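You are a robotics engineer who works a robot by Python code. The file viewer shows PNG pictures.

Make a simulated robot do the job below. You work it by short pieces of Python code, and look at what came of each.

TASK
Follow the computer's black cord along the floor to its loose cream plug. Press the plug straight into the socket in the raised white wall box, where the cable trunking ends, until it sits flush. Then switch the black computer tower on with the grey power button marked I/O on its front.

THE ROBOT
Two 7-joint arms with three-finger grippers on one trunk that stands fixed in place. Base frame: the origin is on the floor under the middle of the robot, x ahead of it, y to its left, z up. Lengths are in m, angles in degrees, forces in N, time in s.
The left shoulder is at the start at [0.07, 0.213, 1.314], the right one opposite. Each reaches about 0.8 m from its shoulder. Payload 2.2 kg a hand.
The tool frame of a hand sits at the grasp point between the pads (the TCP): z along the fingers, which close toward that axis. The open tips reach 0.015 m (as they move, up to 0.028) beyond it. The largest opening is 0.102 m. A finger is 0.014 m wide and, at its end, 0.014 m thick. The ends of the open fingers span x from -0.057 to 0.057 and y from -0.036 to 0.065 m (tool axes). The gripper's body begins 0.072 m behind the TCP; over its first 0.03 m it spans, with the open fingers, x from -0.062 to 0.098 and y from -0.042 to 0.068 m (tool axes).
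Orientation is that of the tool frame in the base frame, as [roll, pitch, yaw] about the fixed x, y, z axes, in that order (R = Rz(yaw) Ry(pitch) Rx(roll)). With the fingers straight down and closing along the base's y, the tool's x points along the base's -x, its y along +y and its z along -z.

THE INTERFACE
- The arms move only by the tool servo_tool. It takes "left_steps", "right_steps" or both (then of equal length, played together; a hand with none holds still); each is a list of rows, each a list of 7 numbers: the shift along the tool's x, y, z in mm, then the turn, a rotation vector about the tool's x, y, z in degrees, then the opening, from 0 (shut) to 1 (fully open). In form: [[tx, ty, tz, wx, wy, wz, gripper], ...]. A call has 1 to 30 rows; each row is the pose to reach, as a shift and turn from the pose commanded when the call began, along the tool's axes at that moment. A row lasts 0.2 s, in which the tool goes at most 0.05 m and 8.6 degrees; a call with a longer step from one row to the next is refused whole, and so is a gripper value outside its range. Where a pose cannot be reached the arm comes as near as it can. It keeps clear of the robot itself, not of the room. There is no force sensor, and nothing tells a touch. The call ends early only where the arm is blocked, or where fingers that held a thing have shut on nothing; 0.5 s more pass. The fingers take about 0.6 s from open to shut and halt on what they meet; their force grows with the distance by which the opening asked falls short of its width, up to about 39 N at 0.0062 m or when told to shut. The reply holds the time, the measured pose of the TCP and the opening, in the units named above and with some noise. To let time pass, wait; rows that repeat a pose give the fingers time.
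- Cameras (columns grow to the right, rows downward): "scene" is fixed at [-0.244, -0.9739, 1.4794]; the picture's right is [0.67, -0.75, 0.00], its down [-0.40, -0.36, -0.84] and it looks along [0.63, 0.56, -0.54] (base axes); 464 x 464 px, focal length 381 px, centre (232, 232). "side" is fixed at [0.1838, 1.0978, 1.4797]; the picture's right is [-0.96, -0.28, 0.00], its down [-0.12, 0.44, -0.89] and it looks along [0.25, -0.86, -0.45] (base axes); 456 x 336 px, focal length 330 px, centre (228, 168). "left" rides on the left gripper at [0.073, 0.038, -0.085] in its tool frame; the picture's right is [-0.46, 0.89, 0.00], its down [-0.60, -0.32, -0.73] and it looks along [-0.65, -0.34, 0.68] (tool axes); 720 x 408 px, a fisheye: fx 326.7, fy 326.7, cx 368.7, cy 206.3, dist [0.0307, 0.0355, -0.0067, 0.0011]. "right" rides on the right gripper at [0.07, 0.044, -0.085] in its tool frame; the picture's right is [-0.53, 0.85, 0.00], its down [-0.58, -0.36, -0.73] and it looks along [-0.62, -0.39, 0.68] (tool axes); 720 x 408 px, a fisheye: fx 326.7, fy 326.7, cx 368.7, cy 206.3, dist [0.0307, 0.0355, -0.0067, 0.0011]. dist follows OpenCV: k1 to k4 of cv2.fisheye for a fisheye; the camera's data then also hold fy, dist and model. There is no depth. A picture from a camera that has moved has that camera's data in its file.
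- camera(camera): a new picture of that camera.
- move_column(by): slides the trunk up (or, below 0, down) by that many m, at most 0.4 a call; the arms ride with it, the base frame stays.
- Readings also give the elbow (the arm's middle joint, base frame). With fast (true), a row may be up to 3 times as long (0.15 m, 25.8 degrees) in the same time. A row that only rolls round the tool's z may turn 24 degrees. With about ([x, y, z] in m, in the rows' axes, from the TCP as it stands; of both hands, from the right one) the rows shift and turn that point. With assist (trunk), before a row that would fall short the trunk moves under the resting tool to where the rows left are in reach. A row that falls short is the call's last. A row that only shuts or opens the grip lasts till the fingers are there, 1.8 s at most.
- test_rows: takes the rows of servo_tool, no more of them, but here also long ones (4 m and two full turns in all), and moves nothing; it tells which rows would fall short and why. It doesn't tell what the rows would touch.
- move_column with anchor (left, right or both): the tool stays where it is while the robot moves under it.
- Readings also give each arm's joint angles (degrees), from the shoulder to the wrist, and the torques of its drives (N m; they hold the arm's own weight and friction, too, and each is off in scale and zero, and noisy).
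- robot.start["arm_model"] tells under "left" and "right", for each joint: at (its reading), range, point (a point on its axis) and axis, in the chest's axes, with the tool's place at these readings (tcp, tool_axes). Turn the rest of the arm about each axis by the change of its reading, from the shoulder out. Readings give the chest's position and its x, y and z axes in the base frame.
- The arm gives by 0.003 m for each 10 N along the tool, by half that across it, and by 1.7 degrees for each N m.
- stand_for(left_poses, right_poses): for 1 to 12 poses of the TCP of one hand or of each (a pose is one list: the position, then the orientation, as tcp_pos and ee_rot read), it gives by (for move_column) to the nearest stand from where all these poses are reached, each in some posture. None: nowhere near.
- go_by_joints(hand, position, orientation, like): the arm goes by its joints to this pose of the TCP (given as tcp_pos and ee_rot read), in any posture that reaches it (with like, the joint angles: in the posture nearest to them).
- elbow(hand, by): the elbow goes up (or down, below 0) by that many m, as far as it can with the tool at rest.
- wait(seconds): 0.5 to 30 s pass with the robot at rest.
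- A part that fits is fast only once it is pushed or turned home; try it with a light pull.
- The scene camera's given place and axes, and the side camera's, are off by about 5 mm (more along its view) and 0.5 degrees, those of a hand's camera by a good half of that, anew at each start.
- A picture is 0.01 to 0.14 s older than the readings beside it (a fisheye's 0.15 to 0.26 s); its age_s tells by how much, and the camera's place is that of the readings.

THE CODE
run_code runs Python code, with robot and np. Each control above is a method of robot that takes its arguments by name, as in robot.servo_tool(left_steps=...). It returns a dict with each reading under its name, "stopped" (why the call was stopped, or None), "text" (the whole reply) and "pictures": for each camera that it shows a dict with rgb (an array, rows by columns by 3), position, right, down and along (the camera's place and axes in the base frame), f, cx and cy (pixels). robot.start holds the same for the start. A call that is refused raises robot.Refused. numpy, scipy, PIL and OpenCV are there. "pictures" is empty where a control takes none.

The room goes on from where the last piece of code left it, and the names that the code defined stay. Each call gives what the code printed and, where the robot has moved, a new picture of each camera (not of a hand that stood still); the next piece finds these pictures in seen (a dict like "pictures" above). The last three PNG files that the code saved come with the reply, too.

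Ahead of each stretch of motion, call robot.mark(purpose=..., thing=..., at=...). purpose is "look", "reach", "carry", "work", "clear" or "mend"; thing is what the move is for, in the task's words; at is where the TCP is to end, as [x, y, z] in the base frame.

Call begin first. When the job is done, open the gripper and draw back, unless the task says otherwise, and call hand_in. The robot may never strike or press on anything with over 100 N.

Request:
begin()

```text
The code runs in /workdir/runs/start0.
t: 0.0
left_tcp_pos: [0.4761, -0.0206, 1.3076]
left_ee_rot: [180.0, 0.0, -179.9]
left_width: 0.1002
left_joint angles: [105.9, 3.7, -72.0, 68.3, 98.7, -113.1, 69.0]
left_joint torques: [14.93, 1.65, 5.52, 0.06, -0.02, -0.09, 0.1]
left_elbow: [0.3589, 0.205, 1.4047]
right_tcp_pos: [0.3619, -0.3759, 1.3795]
right_ee_rot: [-179.9, 0.0, -180.0]
right_width: 0.0995
right_joint angles: [-1.0, 129.6, 21.9, 94.9, 132.3, -102.5, 18.0]
right_joint torques: [7.08, 8.28, 5.1, -4.05, 0.01, -0.13, 0.08]
right_elbow: [0.0972, -0.4396, 1.514]
trunk travel left (down, up): [-0.851, 0.089]
chest position: [0.0003, 0.0013, 1.3143]
chest axes: [[1.0, 0.0004, 0.0], [-0.0004, 1.0, 0.0], [0.0, 0.0, 1.0]]
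at 0 s; pictures: scene, right, left, side
```

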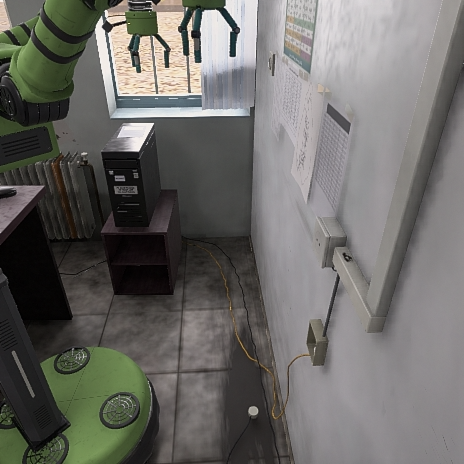

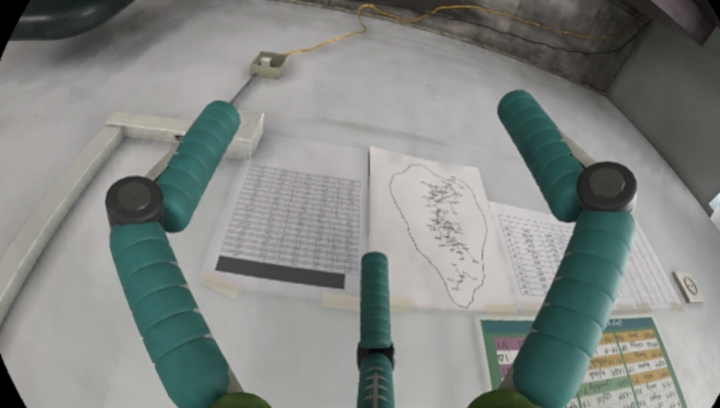

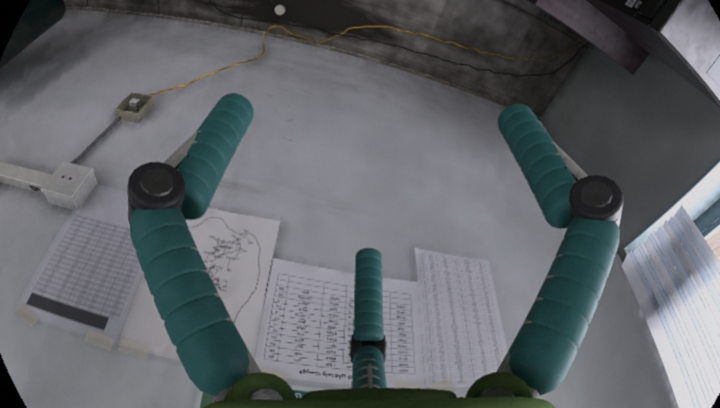

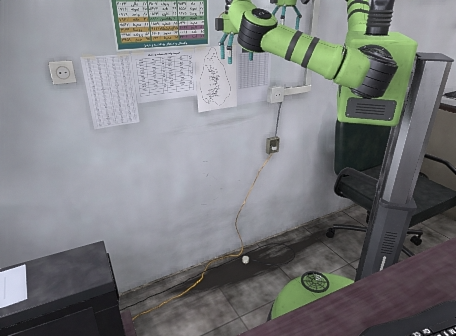

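```python
import numpy as np, cv2, json
from PIL import Image
S=robot.start
print(S.keys())
for k,v in S.items():
    if k not in('pictures',): print(k, v if k!='text' else '')
for k,p in S['pictures'].items():
    print(k,{a:(b if a!='rgb' else b.shape) for a,b in p.items()})
def save(p,name,box=None,sc=3):
    im=Image.fromarray(p['rgb'])
    if box: im=im.crop(box)
    im=im.resize((int(im.width*sc),int(im.height*sc)),Image.BICUBIC); im.save(name)
save(S['pictures']['scene'],'a.png',sc=2.5)
save(S['pictures']['side'],'b.png',sc=3)
save(S['pictures']['left'],'c.png',sc=2)
```

```text
dict_keys(['stopped', 'text', 't', 'left_tcp_pos', 'left_ee_rot', 'left_width', 'left_joint angles', 'left_joint torques', 'left_elbow', 'right_tcp_pos', 'right_ee_rot', 'right_width', 'right_joint angles', 'right_joint torques', 'right_elbow', 'trunk travel left (down, up)', 'chest position', 'chest axes', 'pictures', 'arm_model'])
stopped None
text 
t 0.0
left_tcp_pos [0.4761, -0.0206, 1.3076]
left_ee_rot [180.0, 0.0, -179.9]
left_width 0.1002
left_joint angles [105.9, 3.7, -72.0, 68.3, 98.7, -113.1, 69.0]
left_joint torques [14.93, 1.65, 5.52, 0.06, -0.02, -0.09, 0.1]
left_elbow [0.3589, 0.205, 1.4047]
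right_tcp_pos [0.3619, -0.3759, 1.3795]
right_ee_rot [-179.9, 0.0, -180.0]
right_width 0.0995
right_joint angles [-1.0, 129.6, 21.9, 94.9, 132.3, -102.5, 18.0]
right_joint torques [7.08, 8.28, 5.1, -4.05, 0.01, -0.13, 0.08]
right_elbow [0.0972, -0.4396, 1.514]
trunk travel left (down, up) [-0.851, 0.089]
chest position [0.0003, 0.0013, 1.3143]
chest axes [[1.0, 0.0004, 0.0], [-0.0004, 1.0, 0.0], [0.0, 0.0, 1.0]]
arm_model {'left': {'at': [105.95, 3.74, -72.04, 68.35, 98.67, -113.08, 69.03], 'range': [[-66.0, 170.0], [-23.0, 147.0], [-147.0, 147.0], [2.0, 144.0], [-164.0, 164.0], [-115.0, 115.0], [-172.0, 172.0]], 'point': [[0.07, 0.1462, 0.0], [0.07, 0.2133, 0.0], [0.1568, 0.2192, 0.0248], [0.3587, 0.2057, 0.0917], [0.414, 0.141, 0.1307], [0.4766, -0.0215, 0.205], [0.4767, -0.0215, 0.15]], 'axis': [[0.0, -1.0, 0.0], [-0.2748, 0.0, 0.9615], [-0.9595, -0.0652, -0.2742], [0.2807, -0.3076, -0.9092], [-0.3307, 0.8582, -0.3925], [-0.9331, -0.3597, -0.0005], [-0.0006, 0.0004, 1.0]], 'slides': [False, False, False, False, False, False, False], 'tcp': [0.4768, -0.0216, -0.0085], 'tool_axes': [[-1.0, -0.0019, -0.0006], [-0.0019, 1.0, -0.0004], [0.0006, -0.0004, -1.0]]}, 'right': {'at': [-0.99, 129.57, 21.93, 94.86, 132.34, -102.53, 18.02], 'range': [[-66.0, 170.0], [-23.0, 147.0], [-147.0, 147.0], [2.0, 144.0], [-164.0, 164.0], [-115.0, 115.0], [-172.0, 172.0]], 'point': [[0.07, -0.1462, 0.0], [0.07, -0.2133, 0.0], [0.071, -0.283, 0.0576], [0.1001, -0.439, 0.1999], [0.1854, -0.4335, 0.2381], [0.3611, -0.3763, 0.2792], [0.3611, -0.3763, 0.2242]], 'axis': [[0.0, -1.0, 0.0], [-0.9999, 0.0, 0.0173], [0.011, -0.7709, 0.6369], [-0.361, 0.5909, 0.7214], [0.9282, 0.3024, 0.2169], [0.3097, -0.9508, 0.0001], [0.0, -0.0001, -1.0]], 'slides': [False, False, False, False, False, False, False],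 'tcp': [0.3611, -0.3763, 0.0657], 'tool_axes': [[-1.0, -0.0003, 0.0], [-0.0003, 1.0, -0.0001], [0.0, -0.0001, -1.0]]}}
scene {'position': array([-0.244 , -0.9739,  1.4794]), 'right': array([ 0.6662, -0.7458,  0.    ]), 'down': array([-0.4041, -0.361 , -0.8405]), 'along': array([ 0.6268,  0.56  , -0.5418]), 'f': 380.7, 'cx': 232.0, 'cy': 232.0, 'age_s': 0.109, 'rgb': (464, 464, 3)}
right {'position': array([ 0.292 , -0.332 ,  1.4646]), 'right': array([5.328e-01, 8.463e-01, 8.000e-04]), 'down': array([ 0.5774, -0.3641,  0.7308]), 'along': array([ 0.6187, -0.3889, -0.6826]), 'f': 326.7, 'cx': 368.7, 'cy': 206.3, 'fy': 326.7, 'dist': array([ 0.0307,  0.0355, -0.0067,  0.0011]), 'model': 'fisheye', 'age_s': 0.25, 'rgb': (408, 720, 3)}
left {'position': array([0.4047, 0.0172, 1.3907]), 'right': array([4.627e-01, 8.865e-01, 6.000e-04]), 'down': array([ 0.6041, -0.3158,  0.7318]), 'along': array([ 0.649 , -0.3381, -0.6815]), 'f': 326.7, 'cx': 368.7, 'cy': 206.3, 'fy': 326.7, 'dist': array([ 0.0307,  0.0355, -0.0067,  0.0011]), 'model': 'fisheye', 'age_s': 0.213, 'rgb': (408, 720, 3)}
side {'position': array([0.1838, 1.0978, 1.4797]), 'right': array([-0.9614, -0.2752,  0.    ]), 'down': array([-0.1248,  0.436 , -0.8913]), 'along': array([ 0.2453, -0.8568, -0.4535]), 'f': 329.9, 'cx': 228.0, 'cy': 168.0, 'age_s': 0.089, 'rgb': (336, 456, 3)}
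at 0 s; pictures: a.png, b.png, c.png
```

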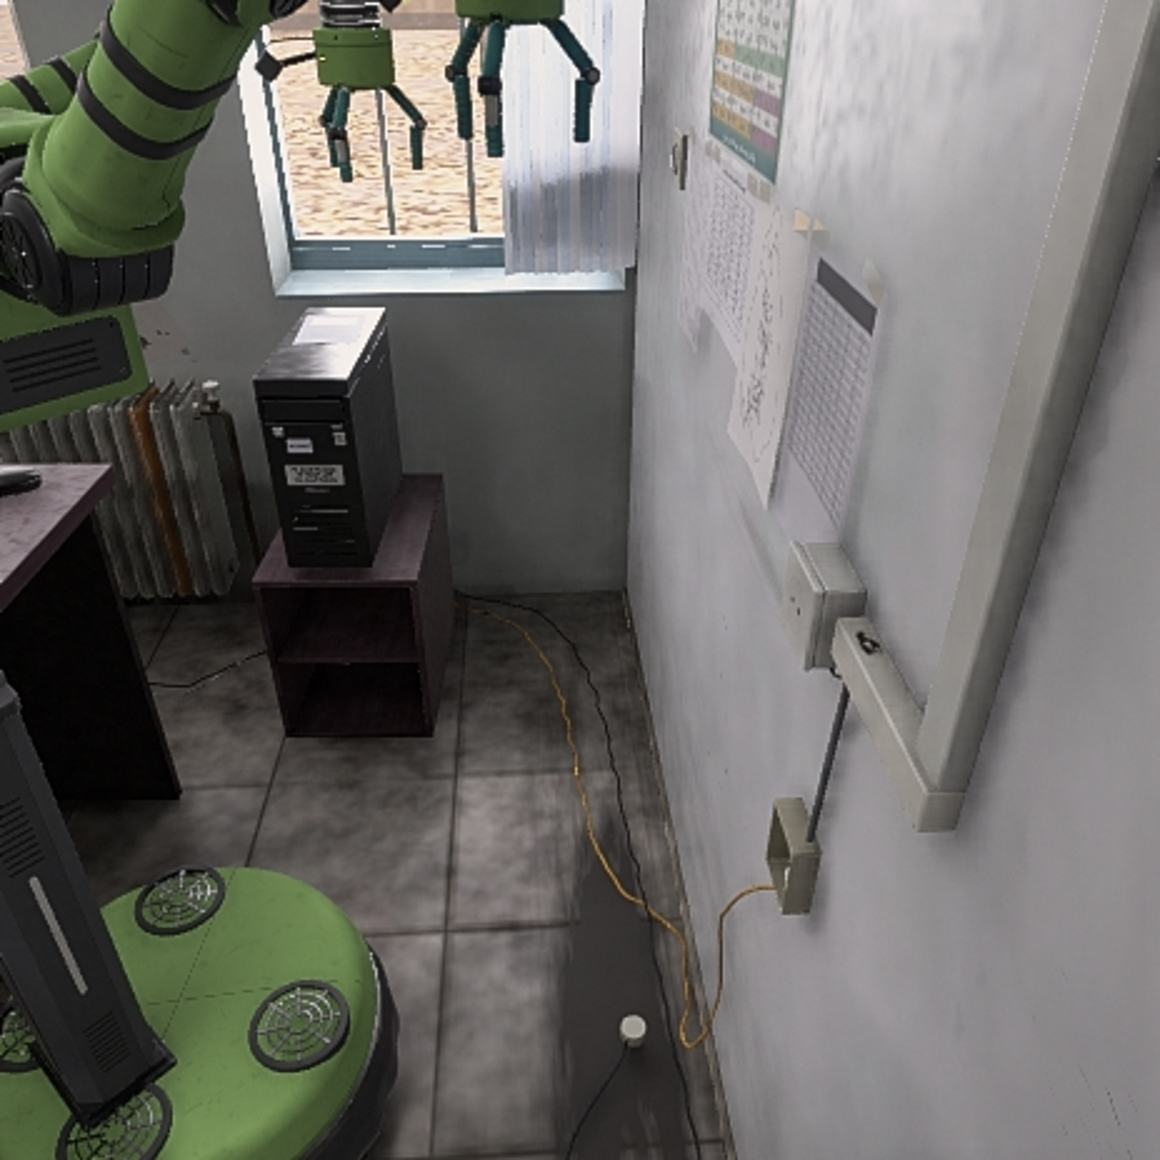

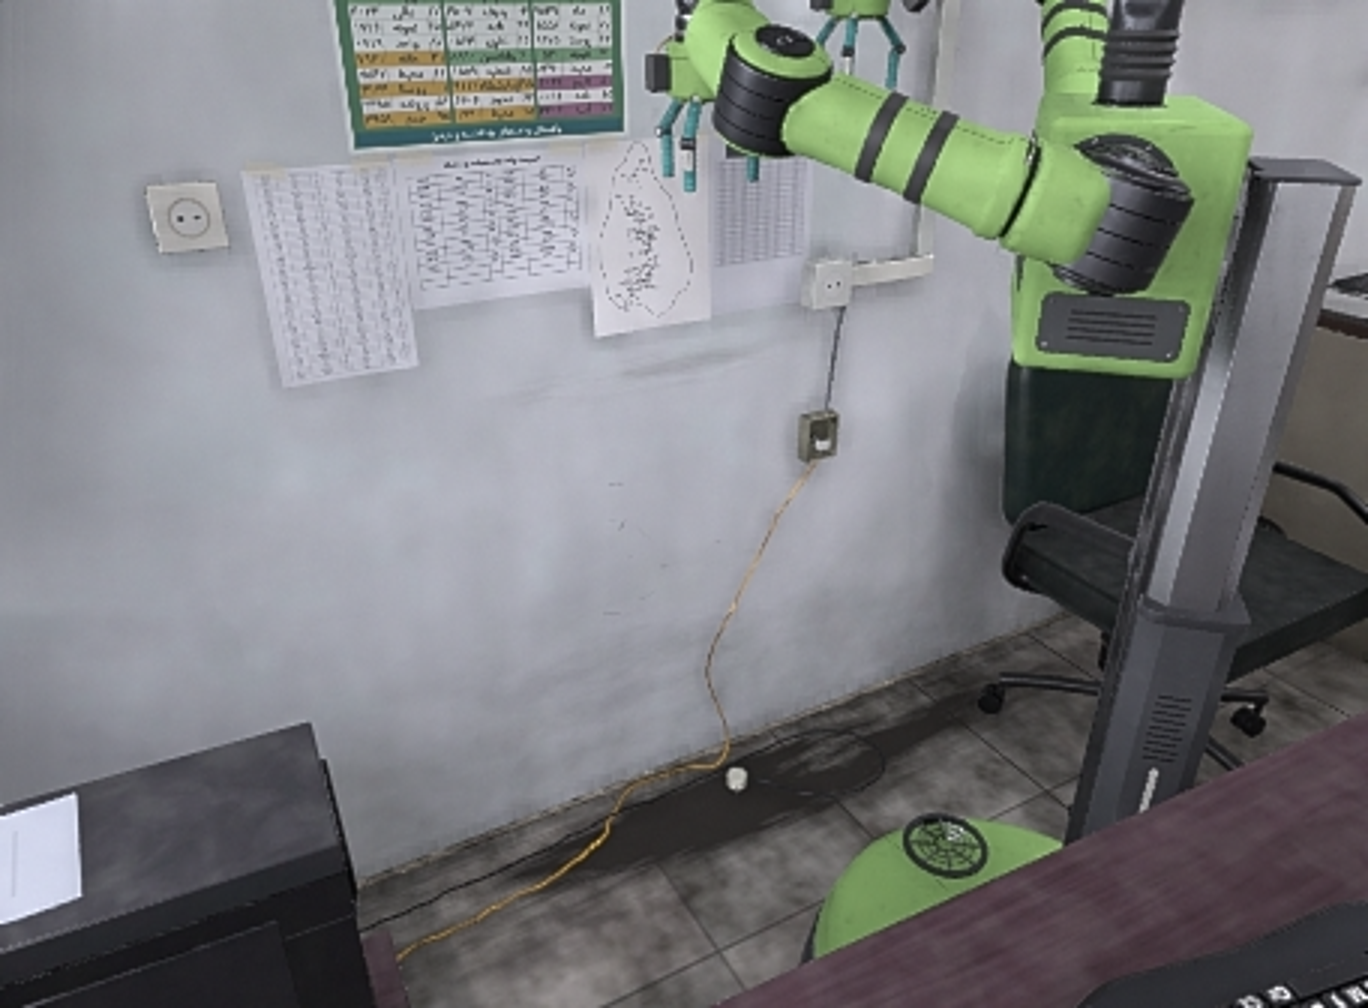

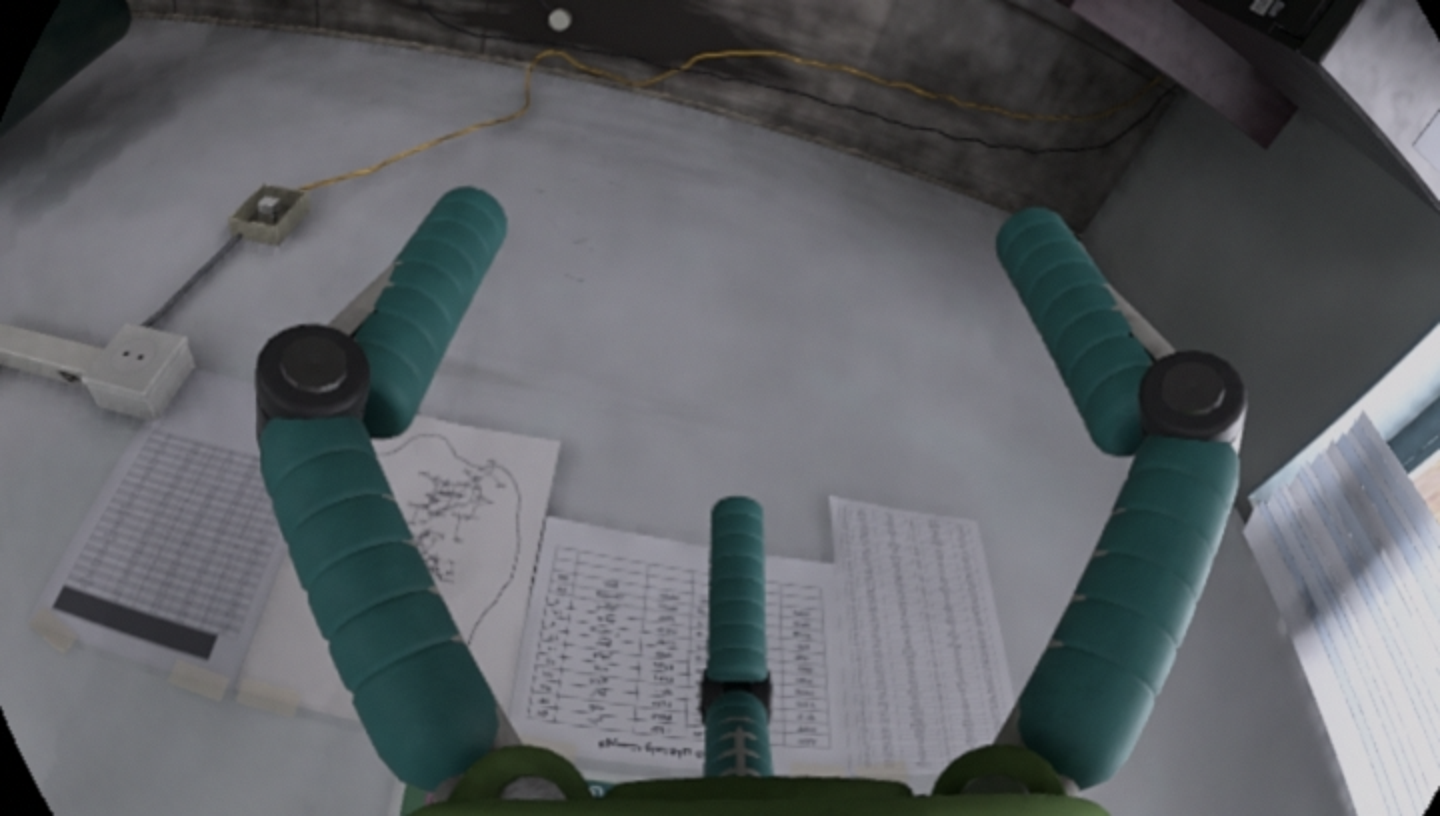

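```python
from scipy.spatial.transform import Rotation as Rot
def ray(p,u,v):
    if p.get('model')=='fisheye':
        K=np.array([[p['f'],0,p['cx']],[0,p['fy'],p['cy']],[0,0,1]])
        xd=(u-p['cx'])/p['f']; yd=(v-p['cy'])/p['fy']; td=np.hypot(xd,yd); k=p['dist']; t=td
        for _ in range(30):
            t-= (t*(1+k[0]*t**2+k[1]*t**4+k[2]*t**6+k[3]*t**8)-td)/(1+3*k[0]*t**2+5*k[1]*t**4+7*k[2]*t**6+9*k[3]*t**8)
        d=np.array([np.sin(t)*xd/max(td,1e-12),np.sin(t)*yd/max(td,1e-12),np.cos(t)])
    else:
        d=np.array([(u-p['cx'])/p['f'],(v-p['cy'])/p['f'],1.])
    w=d[0]*np.array(p['right'])+d[1]*np.array(p['down'])+d[2]*np.array(p['along'])
    return np.array(p['position']),w/np.linalg.norm(w)
def proj(p,X):
    X=np.asarray(X,float); d=X-p['position']
    x=d@p['right'];y=d@p['down'];z=d@p['along']
    if p.get('model')=='fisheye':
        r=np.hypot(x,y); t=np.arctan2(r,z);k=p['dist']; td=t*(1+k[0]*t**2+k[1]*t**4+k[2]*t**6+k[3]*t**8)
        return np.stack([p['cx']+p['f']*td*x/r,p['cy']+p['fy']*td*y/r],-1)
    return np.stack([p['cx']+p['f']*x/z,p['cy']+p['f']*y/z],-1)
def tri(rays):
    A=np.zeros((3,3));b=np.zeros(3)
    for o,d in rays:
        M=np.eye(3)-np.outer(d,d);A+=M;b+=M@o
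    X=np.linalg.solve(A,b)
    return X,[float(np.linalg.norm(np.cross(X-o,d))) for o,d in rays]
def onz(p,u,v,z=0):
    o,d=ray(p,u,v); return o+d*(z-o[2])/d[2]
def avg(cam,n=8):
    ps=[robot.camera(camera=cam)['pictures'][cam] for _ in range(n)]
    p=dict(ps[-1]); p['rgbf']=np.mean([q['rgb'].astype(float) for q in ps],0); p['rgb']=p['rgbf'].round().astype(np.uint8)
    for k in('position','right','down','along'): p[k]=np.mean([q[k] for q in ps],0)
    return p
from PIL import ImageDraw
def zoom(p,box,sc,gamma=1,grid=10,pts=None):
    im=p['rgb'].astype(float)/255
    im=Image.fromarray((im**gamma*255).astype(np.uint8)).crop(box)
    im=im.resize((int(im.width*sc),int(im.height*sc)),Image.BICUBIC)
    d=ImageDraw.Draw(im)
    if grid:
        for x in range(-(-box[0]//grid)*grid,box[2],grid):
            X=(x+.5-box[0])*sc; d.line([X,0,X,6],fill='red'); d.text((X+2,5),str(x),fill='red')
        for y in range(-(-box[1]//grid)*grid,box[3],grid):
            Y=(y+.5-box[1])*sc; d.line([0,Y,6,Y],fill='red'); d.text((8,Y-4),str(y),fill='red')
    if pts is not None:
        for u,v in pts:
            X=(u+.5-box[0])*sc;Y=(v+.5-box[1])*sc; d.ellipse([X-1.5,Y-1.5,X+1.5,Y+1.5],fill='red')
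    return im
def hcat(ims,name):
    W=sum(i.width for i in ims);H=max(i.height for i in ims);o=Image.new('RGB',(W,H));x=0
    for i in ims:o.paste(i,(x,0));x+=i.width
    o.save(name)
P0={c:avg(c) for c in('scene','side','left','right')}
print(robot.camera(camera='scene')['text'])
hcat([zoom(P0['scene'],(233,392,273,432),12,.7),zoom(P0['side'],(226,240,266,280),12,.7),zoom(P0['left'],(260,0,300,40),12,.7)],'a.png')
hcat([zoom(P0['scene'],(305,210,365,270),8),zoom(P0['side'],(257,75,297,115),12),zoom(P0['left'],(38,155,98,215),8)],'b.png')
hcat([zoom(P0['scene'],(90,115,180,240),8,.7)],'c.png')
```

```text
taken
at 0 s; pictures: a.png, b.png, c.png
```

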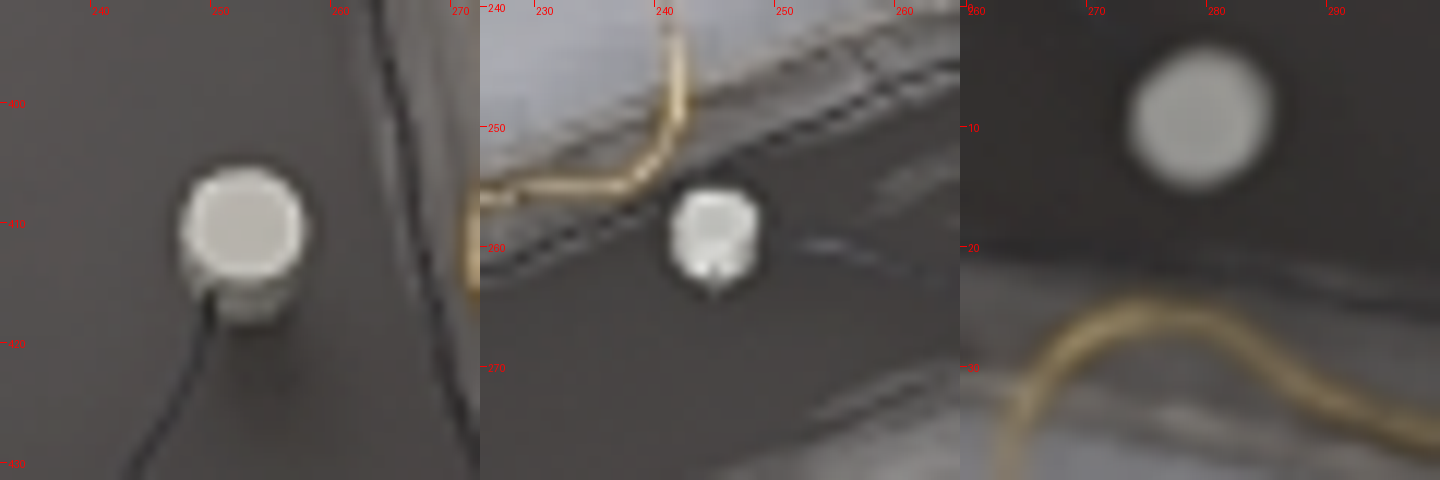

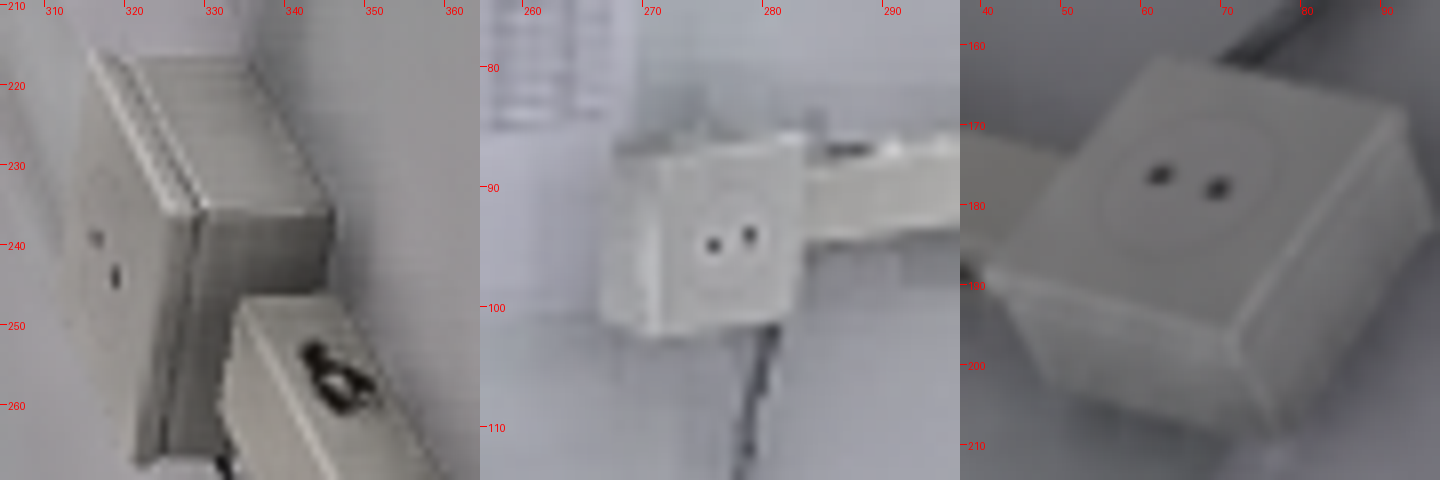

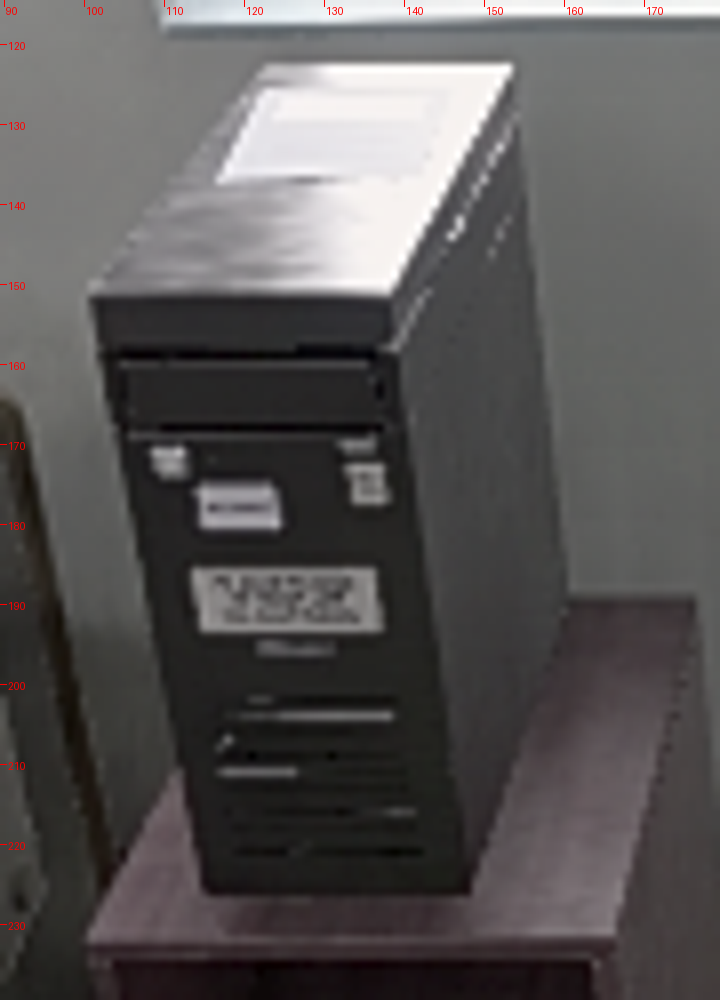

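```python
np.set_printoptions(precision=4,suppress=True,linewidth=160)
sc,sd,L,Rr=P0['scene'],P0['side'],P0['left'],P0['right']
print('plug top',tri([ray(sc,252.8,410.2),ray(sd,245.1,257.7),ray(L,279.5,9.3)]))
print('hole A',tri([ray(sc,316.5,239.2),ray(sd,275.9,94.9),ray(L,69.7,178)]))
print('hole B',tri([ray(sc,319,244),ray(sd,279,94.1),ray(L,62.5,176.3)]))
# box face corners
print('TL',tri([ray(sc,315.8,215.8),ray(sd,271.5,87.5),ray(L,71,196.5)]))
print('TR',tri([ray(sc,325.5,236.5),ray(sd,283.5,85.8),ray(L,41,187.5)]))
print('BR',tri([ray(sc,321.5,267.5),ray(sd,282.5,100.5),ray(L,62.5,161)]))
print('BL',tri([ray(sc,312.5,246.5),ray(sd,271.3,102.5),ray(L,92.5,167.5)]))
# wall base
for uv in[(250,236),(272,350),(293,460)]: print('wall',onz(sc,*uv))
for uv in[(120,296),(228,255),(350,208)]: print('wall',onz(sd,*uv))
# cabinet
for uv in[(114,294),(173,294)]: print('cab',onz(sc,*uv))
print('tower TR front',tri([ray(sc,138,151.3),ray(sd,103.5,241)]))
print('tower TR front',tri([ray(sc,138,151.3),ray(sd,103.5,241),ray(L,661,32)]))
hcat([zoom(sd,(190,200,330,300),8,.6)],'a.png')
hcat([zoom(sc,(150,300,330,464),5,.6)],'b.png')
hcat([zoom(L,(520,0,720,120),6,.6)],'c.png')
```

```text
plug top (array([ 0.5004, -0.4361,  0.0482]), [0.016915391557007903, 0.016927759461544237, 0.004381127053398402])
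hole A (array([ 0.4123, -0.6485,  1.019 ]), [0.013740577059800379, 0.012051972816906523, 0.002459026591869782])
hole B (array([ 0.3985, -0.6629,  1.0198]), [0.01368302445867916, 0.012625586099815936, 0.00301582550940727])
TL (array([ 0.4354, -0.6264,  1.0609]), [0.013868794329956016, 0.01272563785127946, 0.0023404052897895624])
TR (array([ 0.3794, -0.684 ,  1.0591]), [0.014420745628611443, 0.014332236570145271, 0.0025696269392636428])
BR (array([ 0.3786, -0.687 ,  0.9796]), [0.013940288412021162, 0.013611066012674743, 0.0025330596429224495])
BL (array([ 0.4334, -0.6299,  0.9795]), [0.013407446561888919, 0.012856819905991258, 0.004352355451663922])
wall [1.5133 0.4257 0.    ]
wall [ 0.8099 -0.2921  0.    ]
wall [ 0.4517 -0.6564  0.    ]
wall [ 1.1309 -0.0084  0.    ]
wall [ 0.6402 -0.4964  0.    ]
wall [-0.1465 -1.2887  0.    ]
cab [0.5287 0.6225 0.    ]
cab [0.7538 0.3706 0.    ]
tower TR front (array([0.7307, 0.4713, 0.8477]), [0.012819561996772037, 0.012819561996771917])
tower TR front (array([0.735 , 0.4715, 0.849 ]), [0.01677792653807474, 0.009141685794228202, 0.008173391008632003])
at 0 s; pictures: a.png, b.png, c.png
```

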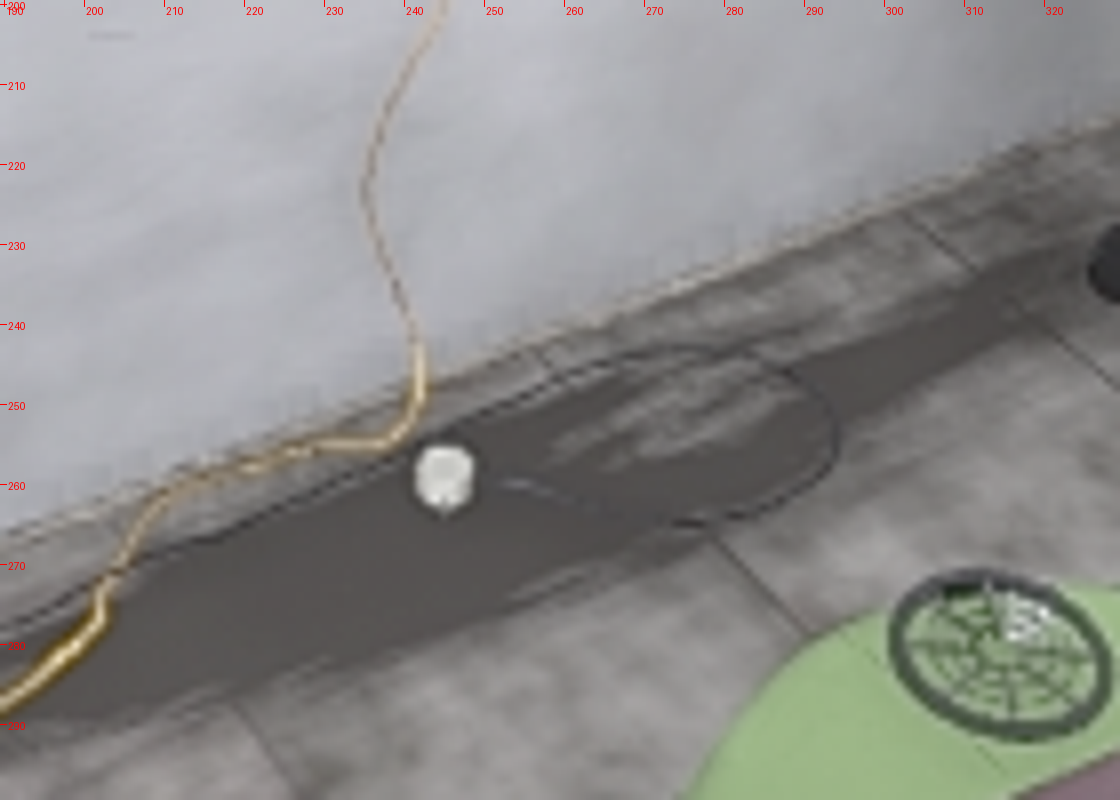

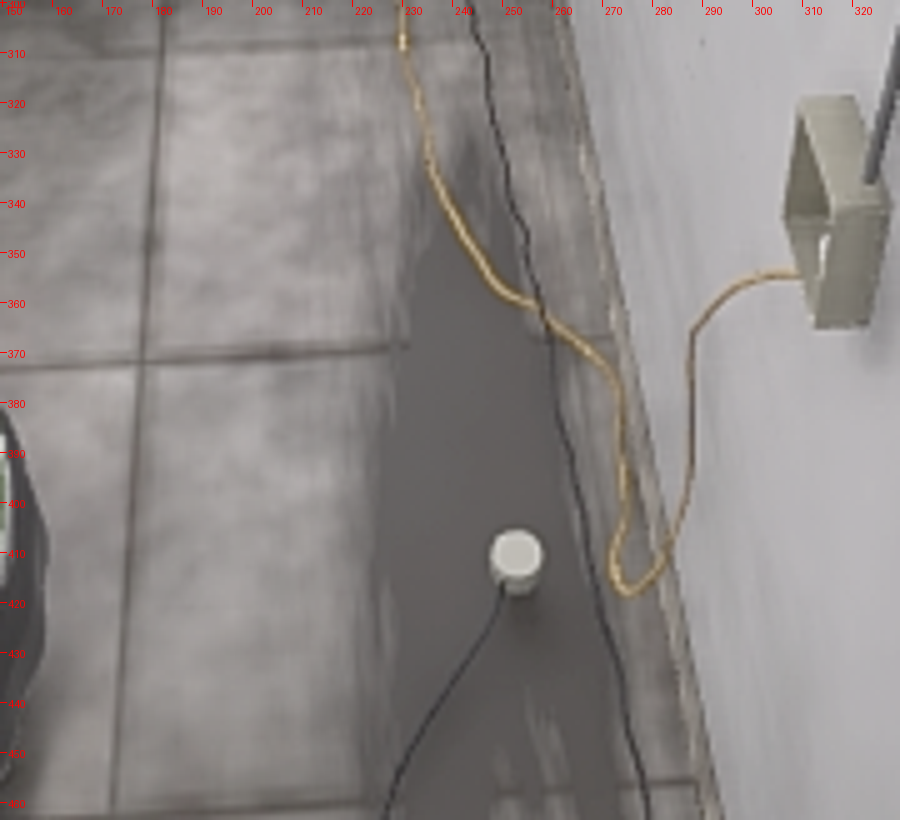

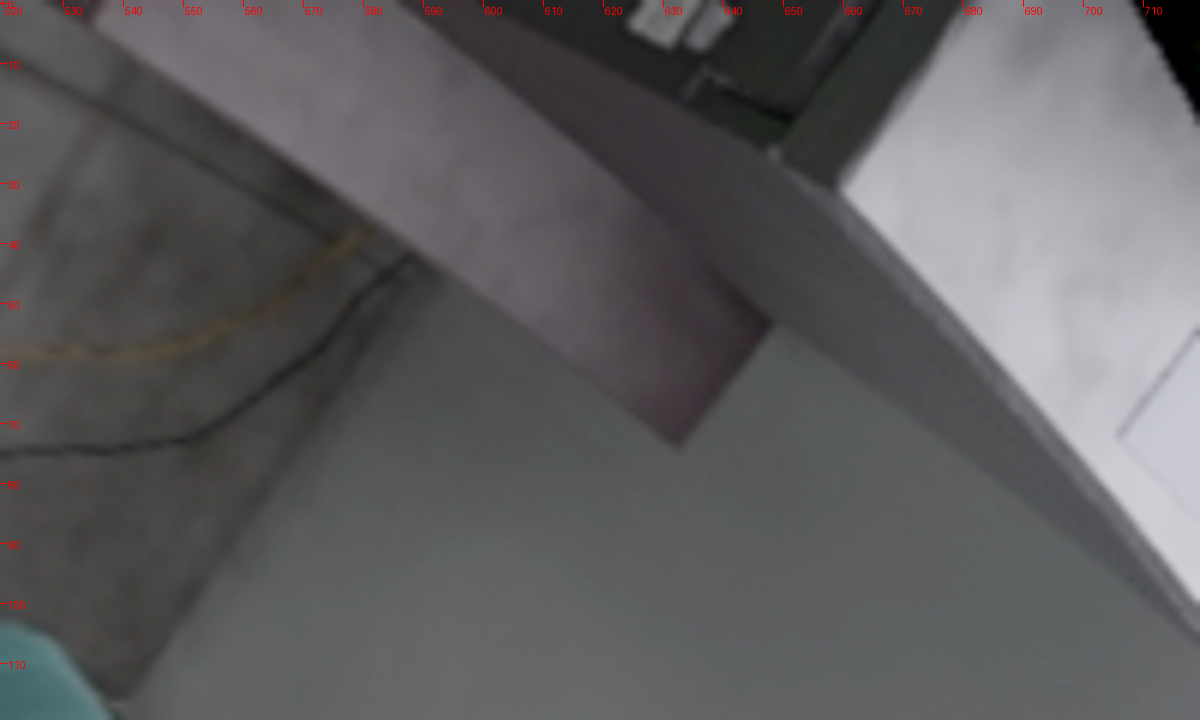

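```python
for uv in[(330,236),(415,244)]: print('caster',onz(sd,*uv))
print('desk foot',onz(sc,72,319),'desk top',onz(sc,44,187,.75),onz(sc,0,235,.75), onz(sd,240,335,.75),onz(sd,455,238,.75))
for uv,z in[((250,416),.033),((247.5,423.5),.02),((243.5,431),.005),((235,444),.003),((227,463),.003)]: print('cord sc',onz(sc,*uv,z))
for uv,z in[((254,260),.01),((276,264.7),0),((294,254),0),((274,242.5),0),((250,251),0)]: print('cord sd',onz(sd,*uv,z))
for z in(.5,.7,.9): print('chair back',z,onz(Rr,130,5,z),onz(Rr,20,40,z),onz(L,65,15,z),onz(sd,335,170,z))
for z in(.2,.25): print('base',onz(sc,152,400,z),onz(sc,100,347,z),onz(sc,125,462,z))
AM=S['arm_model']
def fk(hand,q,chest=np.zeros(3)):
    m=AM[hand];R=np.eye(3);t=np.zeros(3);pts=[]
    for i in range(7):
        a=np.array(m['axis'][i]);a=a/np.linalg.norm(a);p=np.array(m['point'][i])
        pts.append(R@p+t+chest)
        Ri=Rot.from_rotvec(a*np.radians(q[i]-m['at'][i])).as_matrix()
        t=R@(p-Ri@p)+t;R=R@Ri
    return R@np.array(m['tcp'])+t+chest,R@np.array(m['tool_axes']).T,np.array(pts)
from scipy.optimize import least_squares
def ik(hand,pos,R,q0,chest,w=1e-3):
    lo,hi=np.array(AM[hand]['range']).T
    def f(q):
        p,Rq,_=fk(hand,q,chest)
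        return np.r_[(p-pos)*10,Rot.from_matrix(Rq@R.T).as_rotvec()*3,w*np.radians(q-q0)]
    r=least_squares(f,np.clip(q0,lo+1.1,hi-1.1),bounds=(lo+1,hi-1))
    return r.x,np.linalg.norm(r.fun[:6])
def eul(R): return Rot.from_matrix(R).as_euler('xyz',degrees=True)
def RM(e): return Rot.from_euler('xyz',e,degrees=True).as_matrix()
def Rz(a): return Rot.from_euler('z',a,degrees=True).as_matrix()
def frame(z,g,ang=30):
    # tool z along z, tool direction at angle ang (about tool z) along g
    z=np.array(z,float);z/=np.linalg.norm(z);g=np.array(g,float);g=g-z*(g@z);g/=np.linalg.norm(g)
    return np.c_[g,np.cross(z,g),z]@Rz(-ang)
def dirv(a): return np.array([np.cos(np.radians(a)),np.sin(np.radians(a)),0])
n=dirv(-44.5)
for ang in(30,270):
    Rg=frame([0,0,-1],dirv(205),ang);Ri=frame(n,[0,0,-1],ang)
    print(ang,eul(Rg),eul(Ri))
    print(robot.stand_for(right_poses=[[.5,-.436,.045,*eul(Rg)],[.5,-.436,.2,*eul(Rg)]])['text'])
    s=np.array([.405,-.656,1.019])
    print(robot.stand_for(right_poses=[[*(s-.02*n),*eul(Ri)],[*(s-.12*n),*eul(Ri)]])['text'])
```

```text
caster [ 0.0034 -0.8807  0.    ]
caster [-0.5538 -0.9513  0.    ]
desk foot [0.269  0.6205 0.    ] desk top [0.3257 0.6268 0.75  ] [0.0454 0.3716 0.75  ] [0.3025 0.5767 0.75  ] [-0.3189  0.0149  0.75  ]
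cord sc [ 0.4624 -0.4395  0.033 ]
cord sc [ 0.4378 -0.4473  0.02  ]
cord sc [ 0.4107 -0.4498  0.005 ]
cord sc [ 0.3511 -0.4577  0.003 ]
cord sc [ 0.2794 -0.4816  0.003 ]
cord sd [ 0.4658 -0.4867  0.01  ]
cord sd [ 0.3263 -0.4943  0.    ]
cord sd [ 0.2279 -0.6243  0.    ]
cord sd [ 0.3715 -0.7026  0.    ]
cord sd [ 0.5108 -0.5734  0.    ]
chair back 0.5 [ 0.0009 -1.0201  0.5   ] [-0.304  -1.5007  0.5   ] [ 0.0433 -0.8571  0.5   ] [ 0.0402 -0.9163  0.5   ]
chair back 0.7 [ 0.0613 -0.8774  0.7   ] [-0.1804 -1.2584  0.7   ] [ 0.1245 -0.6608  0.7   ] [ 0.0695 -0.5051  0.7   ]
chair back 0.9 [ 0.1216 -0.7347  0.9   ] [-0.0568 -1.0161  0.9   ] [ 0.2056 -0.4645  0.9   ] [ 0.0988 -0.0939  0.9   ]
base [ 0.1884 -0.1925  0.2   ] [0.1961 0.167  0.2   ] [-0.0058 -0.3016  0.2   ]
base [ 0.1715 -0.2231  0.25  ] [0.1789 0.1224 0.25  ] [-0.0151 -0.3279  0.25  ]
30 [-180.    0. -125.] [ -90.    60.  -134.5]
by: -0.8
by: 0.0
270 [180.   0. 115.] [90.  -0.  45.5]
by: -0.8
by: 0.0
at 0 s; pictures: scene, side
```

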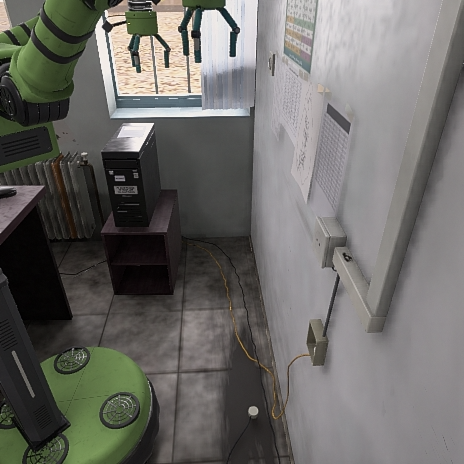

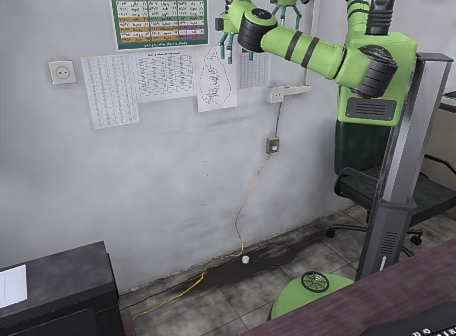

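```python
def onplane(p,u,v,nrm,c):
    o,d=ray(p,u,v);nrm=np.array(nrm,float);return o+d*(c-o@nrm)/(d@nrm)
nd=np.array([-.68,.733,0])
for uv in[(338,120),(398,125),(417,43),(346,38)]:
    X=onplane(sd,*uv,[0,1,0],.14);print('chest',X,X@nd)
for uv in[(397,65),(384,92),(352,90)]:
    X=onplane(sd,*uv,[0,1,0],.213);print('shoulder',X,X@nd)
print(proj(sd,[.07,.213,1.314]))
q0=np.array(S['right_joint angles'])
s=np.array([.405,-.656,1.019])
rng=np.random.default_rng(0)
for ang in(30,270):
    Rg=frame([0,0,-1],dirv(192),ang);Ri=frame(n,[0,0,-1],ang)
    ch=np.array([0,0,1.3143-.84])
    q,e=ik('right',np.array([.5,-.436,.2]),Rg,q0,ch);print(ang,'above',q.round(),e,fk('right',q,ch)[2][3])
    q,e=ik('right',np.array([.5,-.436,.045]),Rg,q,ch);print(ang,'grasp',q.round(),e,fk('right',q,ch)[2][3])
    for cz in(1.0,1.1,1.2,1.3):
        ch=np.array([0,0,cz])
        qi,e=ik('right',s-.12*n,Ri,q,ch);print(ang,cz,'pre',qi.round(),round(e,4),fk('right',qi,ch)[2][3])
        qi,e=ik('right',s-.02*n,Ri,qi,ch);print(ang,cz,'ins',qi.round(),round(e,4),fk('right',qi,ch)[2][3])
```

```text
chest [0.1298 0.14   1.1732] 0.014388119059126686
chest [-0.0284  0.14    1.1736] 0.12194281001562603
chest [-0.0258  0.14    1.3857] 0.120190666927803
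chest [0.1418 0.14   1.3928] 0.0061830283898375625
shoulder [0.0213 0.213  1.343 ] 0.14163871854166624
shoulder [0.0369 0.213  1.2778] 0.13105593199145688
shoulder [0.1118 0.213  1.2777] 0.08012102046117932
[372.5664  76.2872]
30 above [-61. 128.  27.  78. 120. -58. -35.] 1.0619275055183514e-06 [ 0.2545 -0.4421  0.5478]
30 grasp [-65. 142.   0.  86. 145. -24. -46.] 0.710490042076078 [ 0.2983 -0.398   0.5491]
30 1.0 pre [ 28. 146. -65. 143. 163.  61. -62.] 0.0878 [-0.0287 -0.4035  1.2142]
30 1.0 ins [ -1. 146. -54. 123. 163.  58. -40.] 0.0527 [ 0.0892 -0.4012  1.2369]
30 1.1 pre [-21. 141. -58. 142. 159.  95. -33.] 0.0 [ 0.162  -0.4226  1.2989]
30 1.1 ins [-21. 136. -49. 121. 163.  76. -36.] 0.0 [ 0.1592 -0.4385  1.282 ]
30 1.2 pre [-41. 121. -42. 131. 157. 106. -39.] 0.0 [ 0.1788 -0.4805  1.2925]
30 1.2 ins [-42. 122. -34. 112. 161.  86. -37.] 0.0 [ 0.1854 -0.4774  1.2934]
30 1.3 pre [-63.  78.   0. 114. 130.  86. -70.] 0.0 [ 0.0276 -0.5084  1.2458]
30 1.3 ins [-38.  74.  -7.  96. 132.  65. -72.] 0.0 [ 0.0399 -0.5029  1.216 ]
270 above [-56. 138.  10.  78. 138. -50.  77.] 8.238629479971291e-07 [ 0.2744 -0.4119  0.5774]
270 grasp [-65. 142.   0.  86. 145. -24.  74.] 0.7103666418414942 [ 0.2983 -0.398   0.5491]
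270 1.0 pre [ 28. 146. -65. 143. 163.  61.  58.] 0.0879 [-0.0287 -0.4035  1.2142]
270 1.0 ins [ -1. 146. -54. 123. 163.  58.  80.] 0.0527 [ 0.0892 -0.4012  1.2369]
270 1.1 pre [-21. 141. -58. 142. 159.  95.  87.] 0.0 [ 0.162  -0.4226  1.2988]
270 1.1 ins [-21. 136. -49. 121. 163.  76.  85.] 0.0 [ 0.1598 -0.4382  1.2821]
270 1.2 pre [-41. 121. -42. 131. 157. 106.  81.] 0.0 [ 0.1788 -0.4806  1.2925]
270 1.2 ins [-42. 122. -34. 112. 161.  86.  83.] 0.0 [ 0.1854 -0.4774  1.2934]
270 1.3 pre [-63.  78.   0. 114. 130.  86.  50.] 0.0 [ 0.0275 -0.5084  1.2458]
270 1.3 ins [-38.  74.  -7.  96. 132.  65.  48.] 0.0 [ 0.0399 -0.5029  1.216 ]
at 0 s; pictures: none, as the robot has not moved
```

```python
def postures(hand,pos,R,ch,N=60):
    lo,hi=np.array(AM[hand]['range']).T;out=[]
    for _ in range(N):
        q,e=ik(hand,pos,R,rng.uniform(lo,hi),ch)
        if e<1e-3: out.append((np.min(np.minimum(q-lo,hi-q)),q))
    out.sort(key=lambda a:-a[0]);return out
Rg=frame([0,0,-1],dirv(192),30);Ri=frame(n,[0,0,-1],30)
ch=np.array([0,0,1.3143-.84])
for m,q in postures('right',np.array([.5,-.436,.045]),Rg,ch)[:25]: print(round(m),q.round(),fk('right',q,ch)[2][3])
for cz in(1.15,1.3):
  ch=np.array([0,0,cz]);print(cz)
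  for m,q in postures('right',s-.05*n,Ri,ch)[:20]: print(round(m),q.round(),fk('right',q,ch)[2][3])
```

```text
49 [ 59.  54. -82.  60.  82. -66. -35.] [ 0.2453 -0.4394  0.3744]
47 [  68.   54. -100.   60.   92.  -60.  -35.] [ 0.256  -0.4392  0.3956]
38 [ 44.  49. -51.  60.  65. -77. -38.] [ 0.2301 -0.4277  0.3322]
30 [ 36.  43. -30.  60.  51. -85. -43.] [ 0.2249 -0.4088  0.3023]
28 [ 34.  40. -23.  60.  45. -87. -46.] [ 0.2245 -0.3987  0.2911]
27 [ 60.  54. -83.  60. -97.  66. 145.] [ 0.2457 -0.4394  0.3754]
27 [ 63.  54. -89.  60. -94.  64. 145.] [ 0.2493 -0.4398  0.3828]
23 [  78.   -0.  118.   60.  -93.  -60. -104.] [ 0.3623 -0.2362  0.3979]
22 [  81.   50. -125.   60.  108.  -51.  -36.] [ 0.2757 -0.4304  0.4258]
22 [ 76.  -1. 115.  60.  90.  61.  76.] [ 0.3608 -0.2329  0.3916]
22 [ 31.  31.  -4.  60.  28. -93. -54.] [ 0.229  -0.3664  0.2668]
22 [ 76.  -1. 114.  60.  91.  62.  76.] [ 0.3602 -0.2317  0.389 ]
21 [  82.    2.  126.   60. -101.  -55. -104.] [ 0.365  -0.246   0.4135]
21 [ 31.  30.  -2.  60.  27. -94. -54.] [ 0.2298 -0.3633  0.2651]
21 [ 52.  -2.  69.  60. 131.  86.  85.] [ 0.3161 -0.2288  0.2982]
20 [  72.   -3.  107.   60.  -83.  -66. -104.] [ 0.3559 -0.2261  0.3748]
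20 [ 56.  -3.  77.  60. -56. -82. -98.] [ 0.3258 -0.2236  0.3123]
20 [ 57.  -3.  78.  60. 123.  82.  82.] [ 0.3273 -0.223   0.3147]
19 [ 57.  -4.  79.  60. 123.  81.  82.] [ 0.3282 -0.2227  0.316 ]
19 [ 66.  -4.  95.  60. 108.  73.  78.] [ 0.3462 -0.2208  0.3499]
19 [ 31.  24.   8.  60.  16. -96. -60.] [ 0.2372 -0.3399  0.2556]
19 [  32.   34.  -10.   60. -145.   92.  130.] [ 0.2265 -0.3789  0.2746]
19 [  32.   34.  -10.   60. -145.   92.  130.] [ 0.2265 -0.3789  0.2745]
18 [ 83.   3. 129.  60.  75.  53.  77.] [ 0.3657 -0.251   0.4199]
17 [ 83.   3. 130.  60.  75.  53.  77.] [ 0.3658 -0.2519  0.4211]
1.15
20 [  90.  115. -119.  124.  -31.  -59.   87.] [-0.0362 -0.4967  1.1355]
20 [  72.  112. -107.  124.  -31.  -64.   95.] [-0.0171 -0.5029  1.169 ]
20 [  75.  113. -109.  124.  -31.  -63.   94.] [-0.02   -0.5023  1.1646]
20 [ 36. 111. -81. 124. -30. -71. 108.] [ 0.0244 -0.5047  1.2193]
20 [ 36. 111. -81. 124. -30. -71. 108.] [ 0.0247 -0.5047  1.2196]
20 [ 25. 112. -74. 124. -29. -73. 113.] [ 0.04   -0.503   1.2335]
20 [ 19. 113. -69. 124. -29. -75. 115.] [ 0.05   -0.5014  1.2416]
20 [  9. 115. -63. 124. -28. -77. 119.] [ 0.066  -0.4982  1.2531]
20 [-36.  37.  45. 124. -16. -40.  33.] [-0.0484 -0.4114  0.9537]
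20 [-33.  35.  45. 124. -13. -39.  28.] [-0.043  -0.4023  0.9419]
20 [-28.  30.  46. 124.  -7. -38.  16.] [-0.0286 -0.3823  0.9187]
20 [-25.  28.  47. 124.  -4. -37.  10.] [-0.0197 -0.3717  0.9078]
20 [-25.  28.  47. 124.  -4. -37.   9.] [-0.0193 -0.3713  0.9074]
20 [-21.  24.  48. 124.   0. -37.   1.] [-0.0059 -0.357   0.8943]
20 [-19.  23.  49. 124.   2. -37.  -2.] [-0.0007 -0.3519  0.89  ]
20 [-19.  23.  49. 124.   2. -37.  -2.] [-0.0001 -0.3512  0.8895]
20 [-15.  20.  51. 124.   7. -38. -12.] [ 0.0176 -0.3351  0.8776]
20 [-15.  19.  51. 124.   7. -38. -12.] [ 0.0181 -0.3347  0.8773]
20 [-11.  17.  52. 124.  11. -38. -19.] [ 0.032  -0.3231  0.8702]
20 [ -6.  13.  54. 124.  15. -40. -29.] [ 0.055  -0.3058  0.8619]
1.3
40 [-26.  22.  33. 102. -59. -20.  61.] [-0.0297 -0.3417  1.0443]
35 [-12.  87. -49. 102. -41. -80. 119.] [ 0.0808 -0.5134  1.2599]
34 [ -8.  87. -53. 102. -41. -81. 119.] [ 0.0818 -0.5135  1.2604]
34 [-32.  30.  27. 102. -62. -29.  73.] [-0.0414 -0.3775  1.071 ]
34 [ -2.  87. -59. 102. -41. -81. 119.] [ 0.0833 -0.5135  1.2612]
34 [ 19.  88. -81. 102. -40. -81. 120.] [ 0.0873 -0.5136  1.2634]
33 [  51.   88. -114.  102.  -39.  -82.  121.] [ 0.0929 -0.5135  1.2663]
32 [-16.   9.  45. 102. -11.  -8.  -1.] [ 0.0102 -0.2829  1.0112]
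32 [-15.   9.  45. 102.  -8.  -8.  -5.] [ 0.012  -0.2811  1.0104]
30 [-13.   7.  48. 102.  14.  -8. -30.] [ 0.0224 -0.2706  1.0063]
30 [-13.   7.  48. 102.  16.  -8. -32.] [ 0.0238 -0.2693  1.0058]
29 [-12.   6.  49. 102.  20.  -9. -36.] [ 0.0256 -0.2676  1.0052]
29 [  55.   87. -118.  102.  -39.  -83.  121.] [ 0.0938 -0.5135  1.2667]
27 [ -9.   4.  52. 102.  38. -11. -58.] [ 0.0396 -0.2556  1.0015]
26 [-40.  46.  17. 102. 120.  45. -93.] [-0.0388 -0.4372  1.1273]
24 [  8.  88. -70. 102. 140.  81. -61.] [ 0.0854 -0.5136  1.2624]
23 [  48.   88. -111.  102.  141.   82.  -59.] [ 0.0923 -0.5136  1.266 ]
22 [  58.   -1.  121.  102.   46.  -74. -139.] [ 0.3168 -0.2324  1.1253]
21 [-45.  80.  -9. 102. -46. -75. 112.] [ 0.0499 -0.5096  1.2402]
19 [-47.  65.   6. 102. -53. -63. 101.] [-0.0003 -0.4885  1.1945]
at 0 s; pictures: none, as the robot has not moved
```

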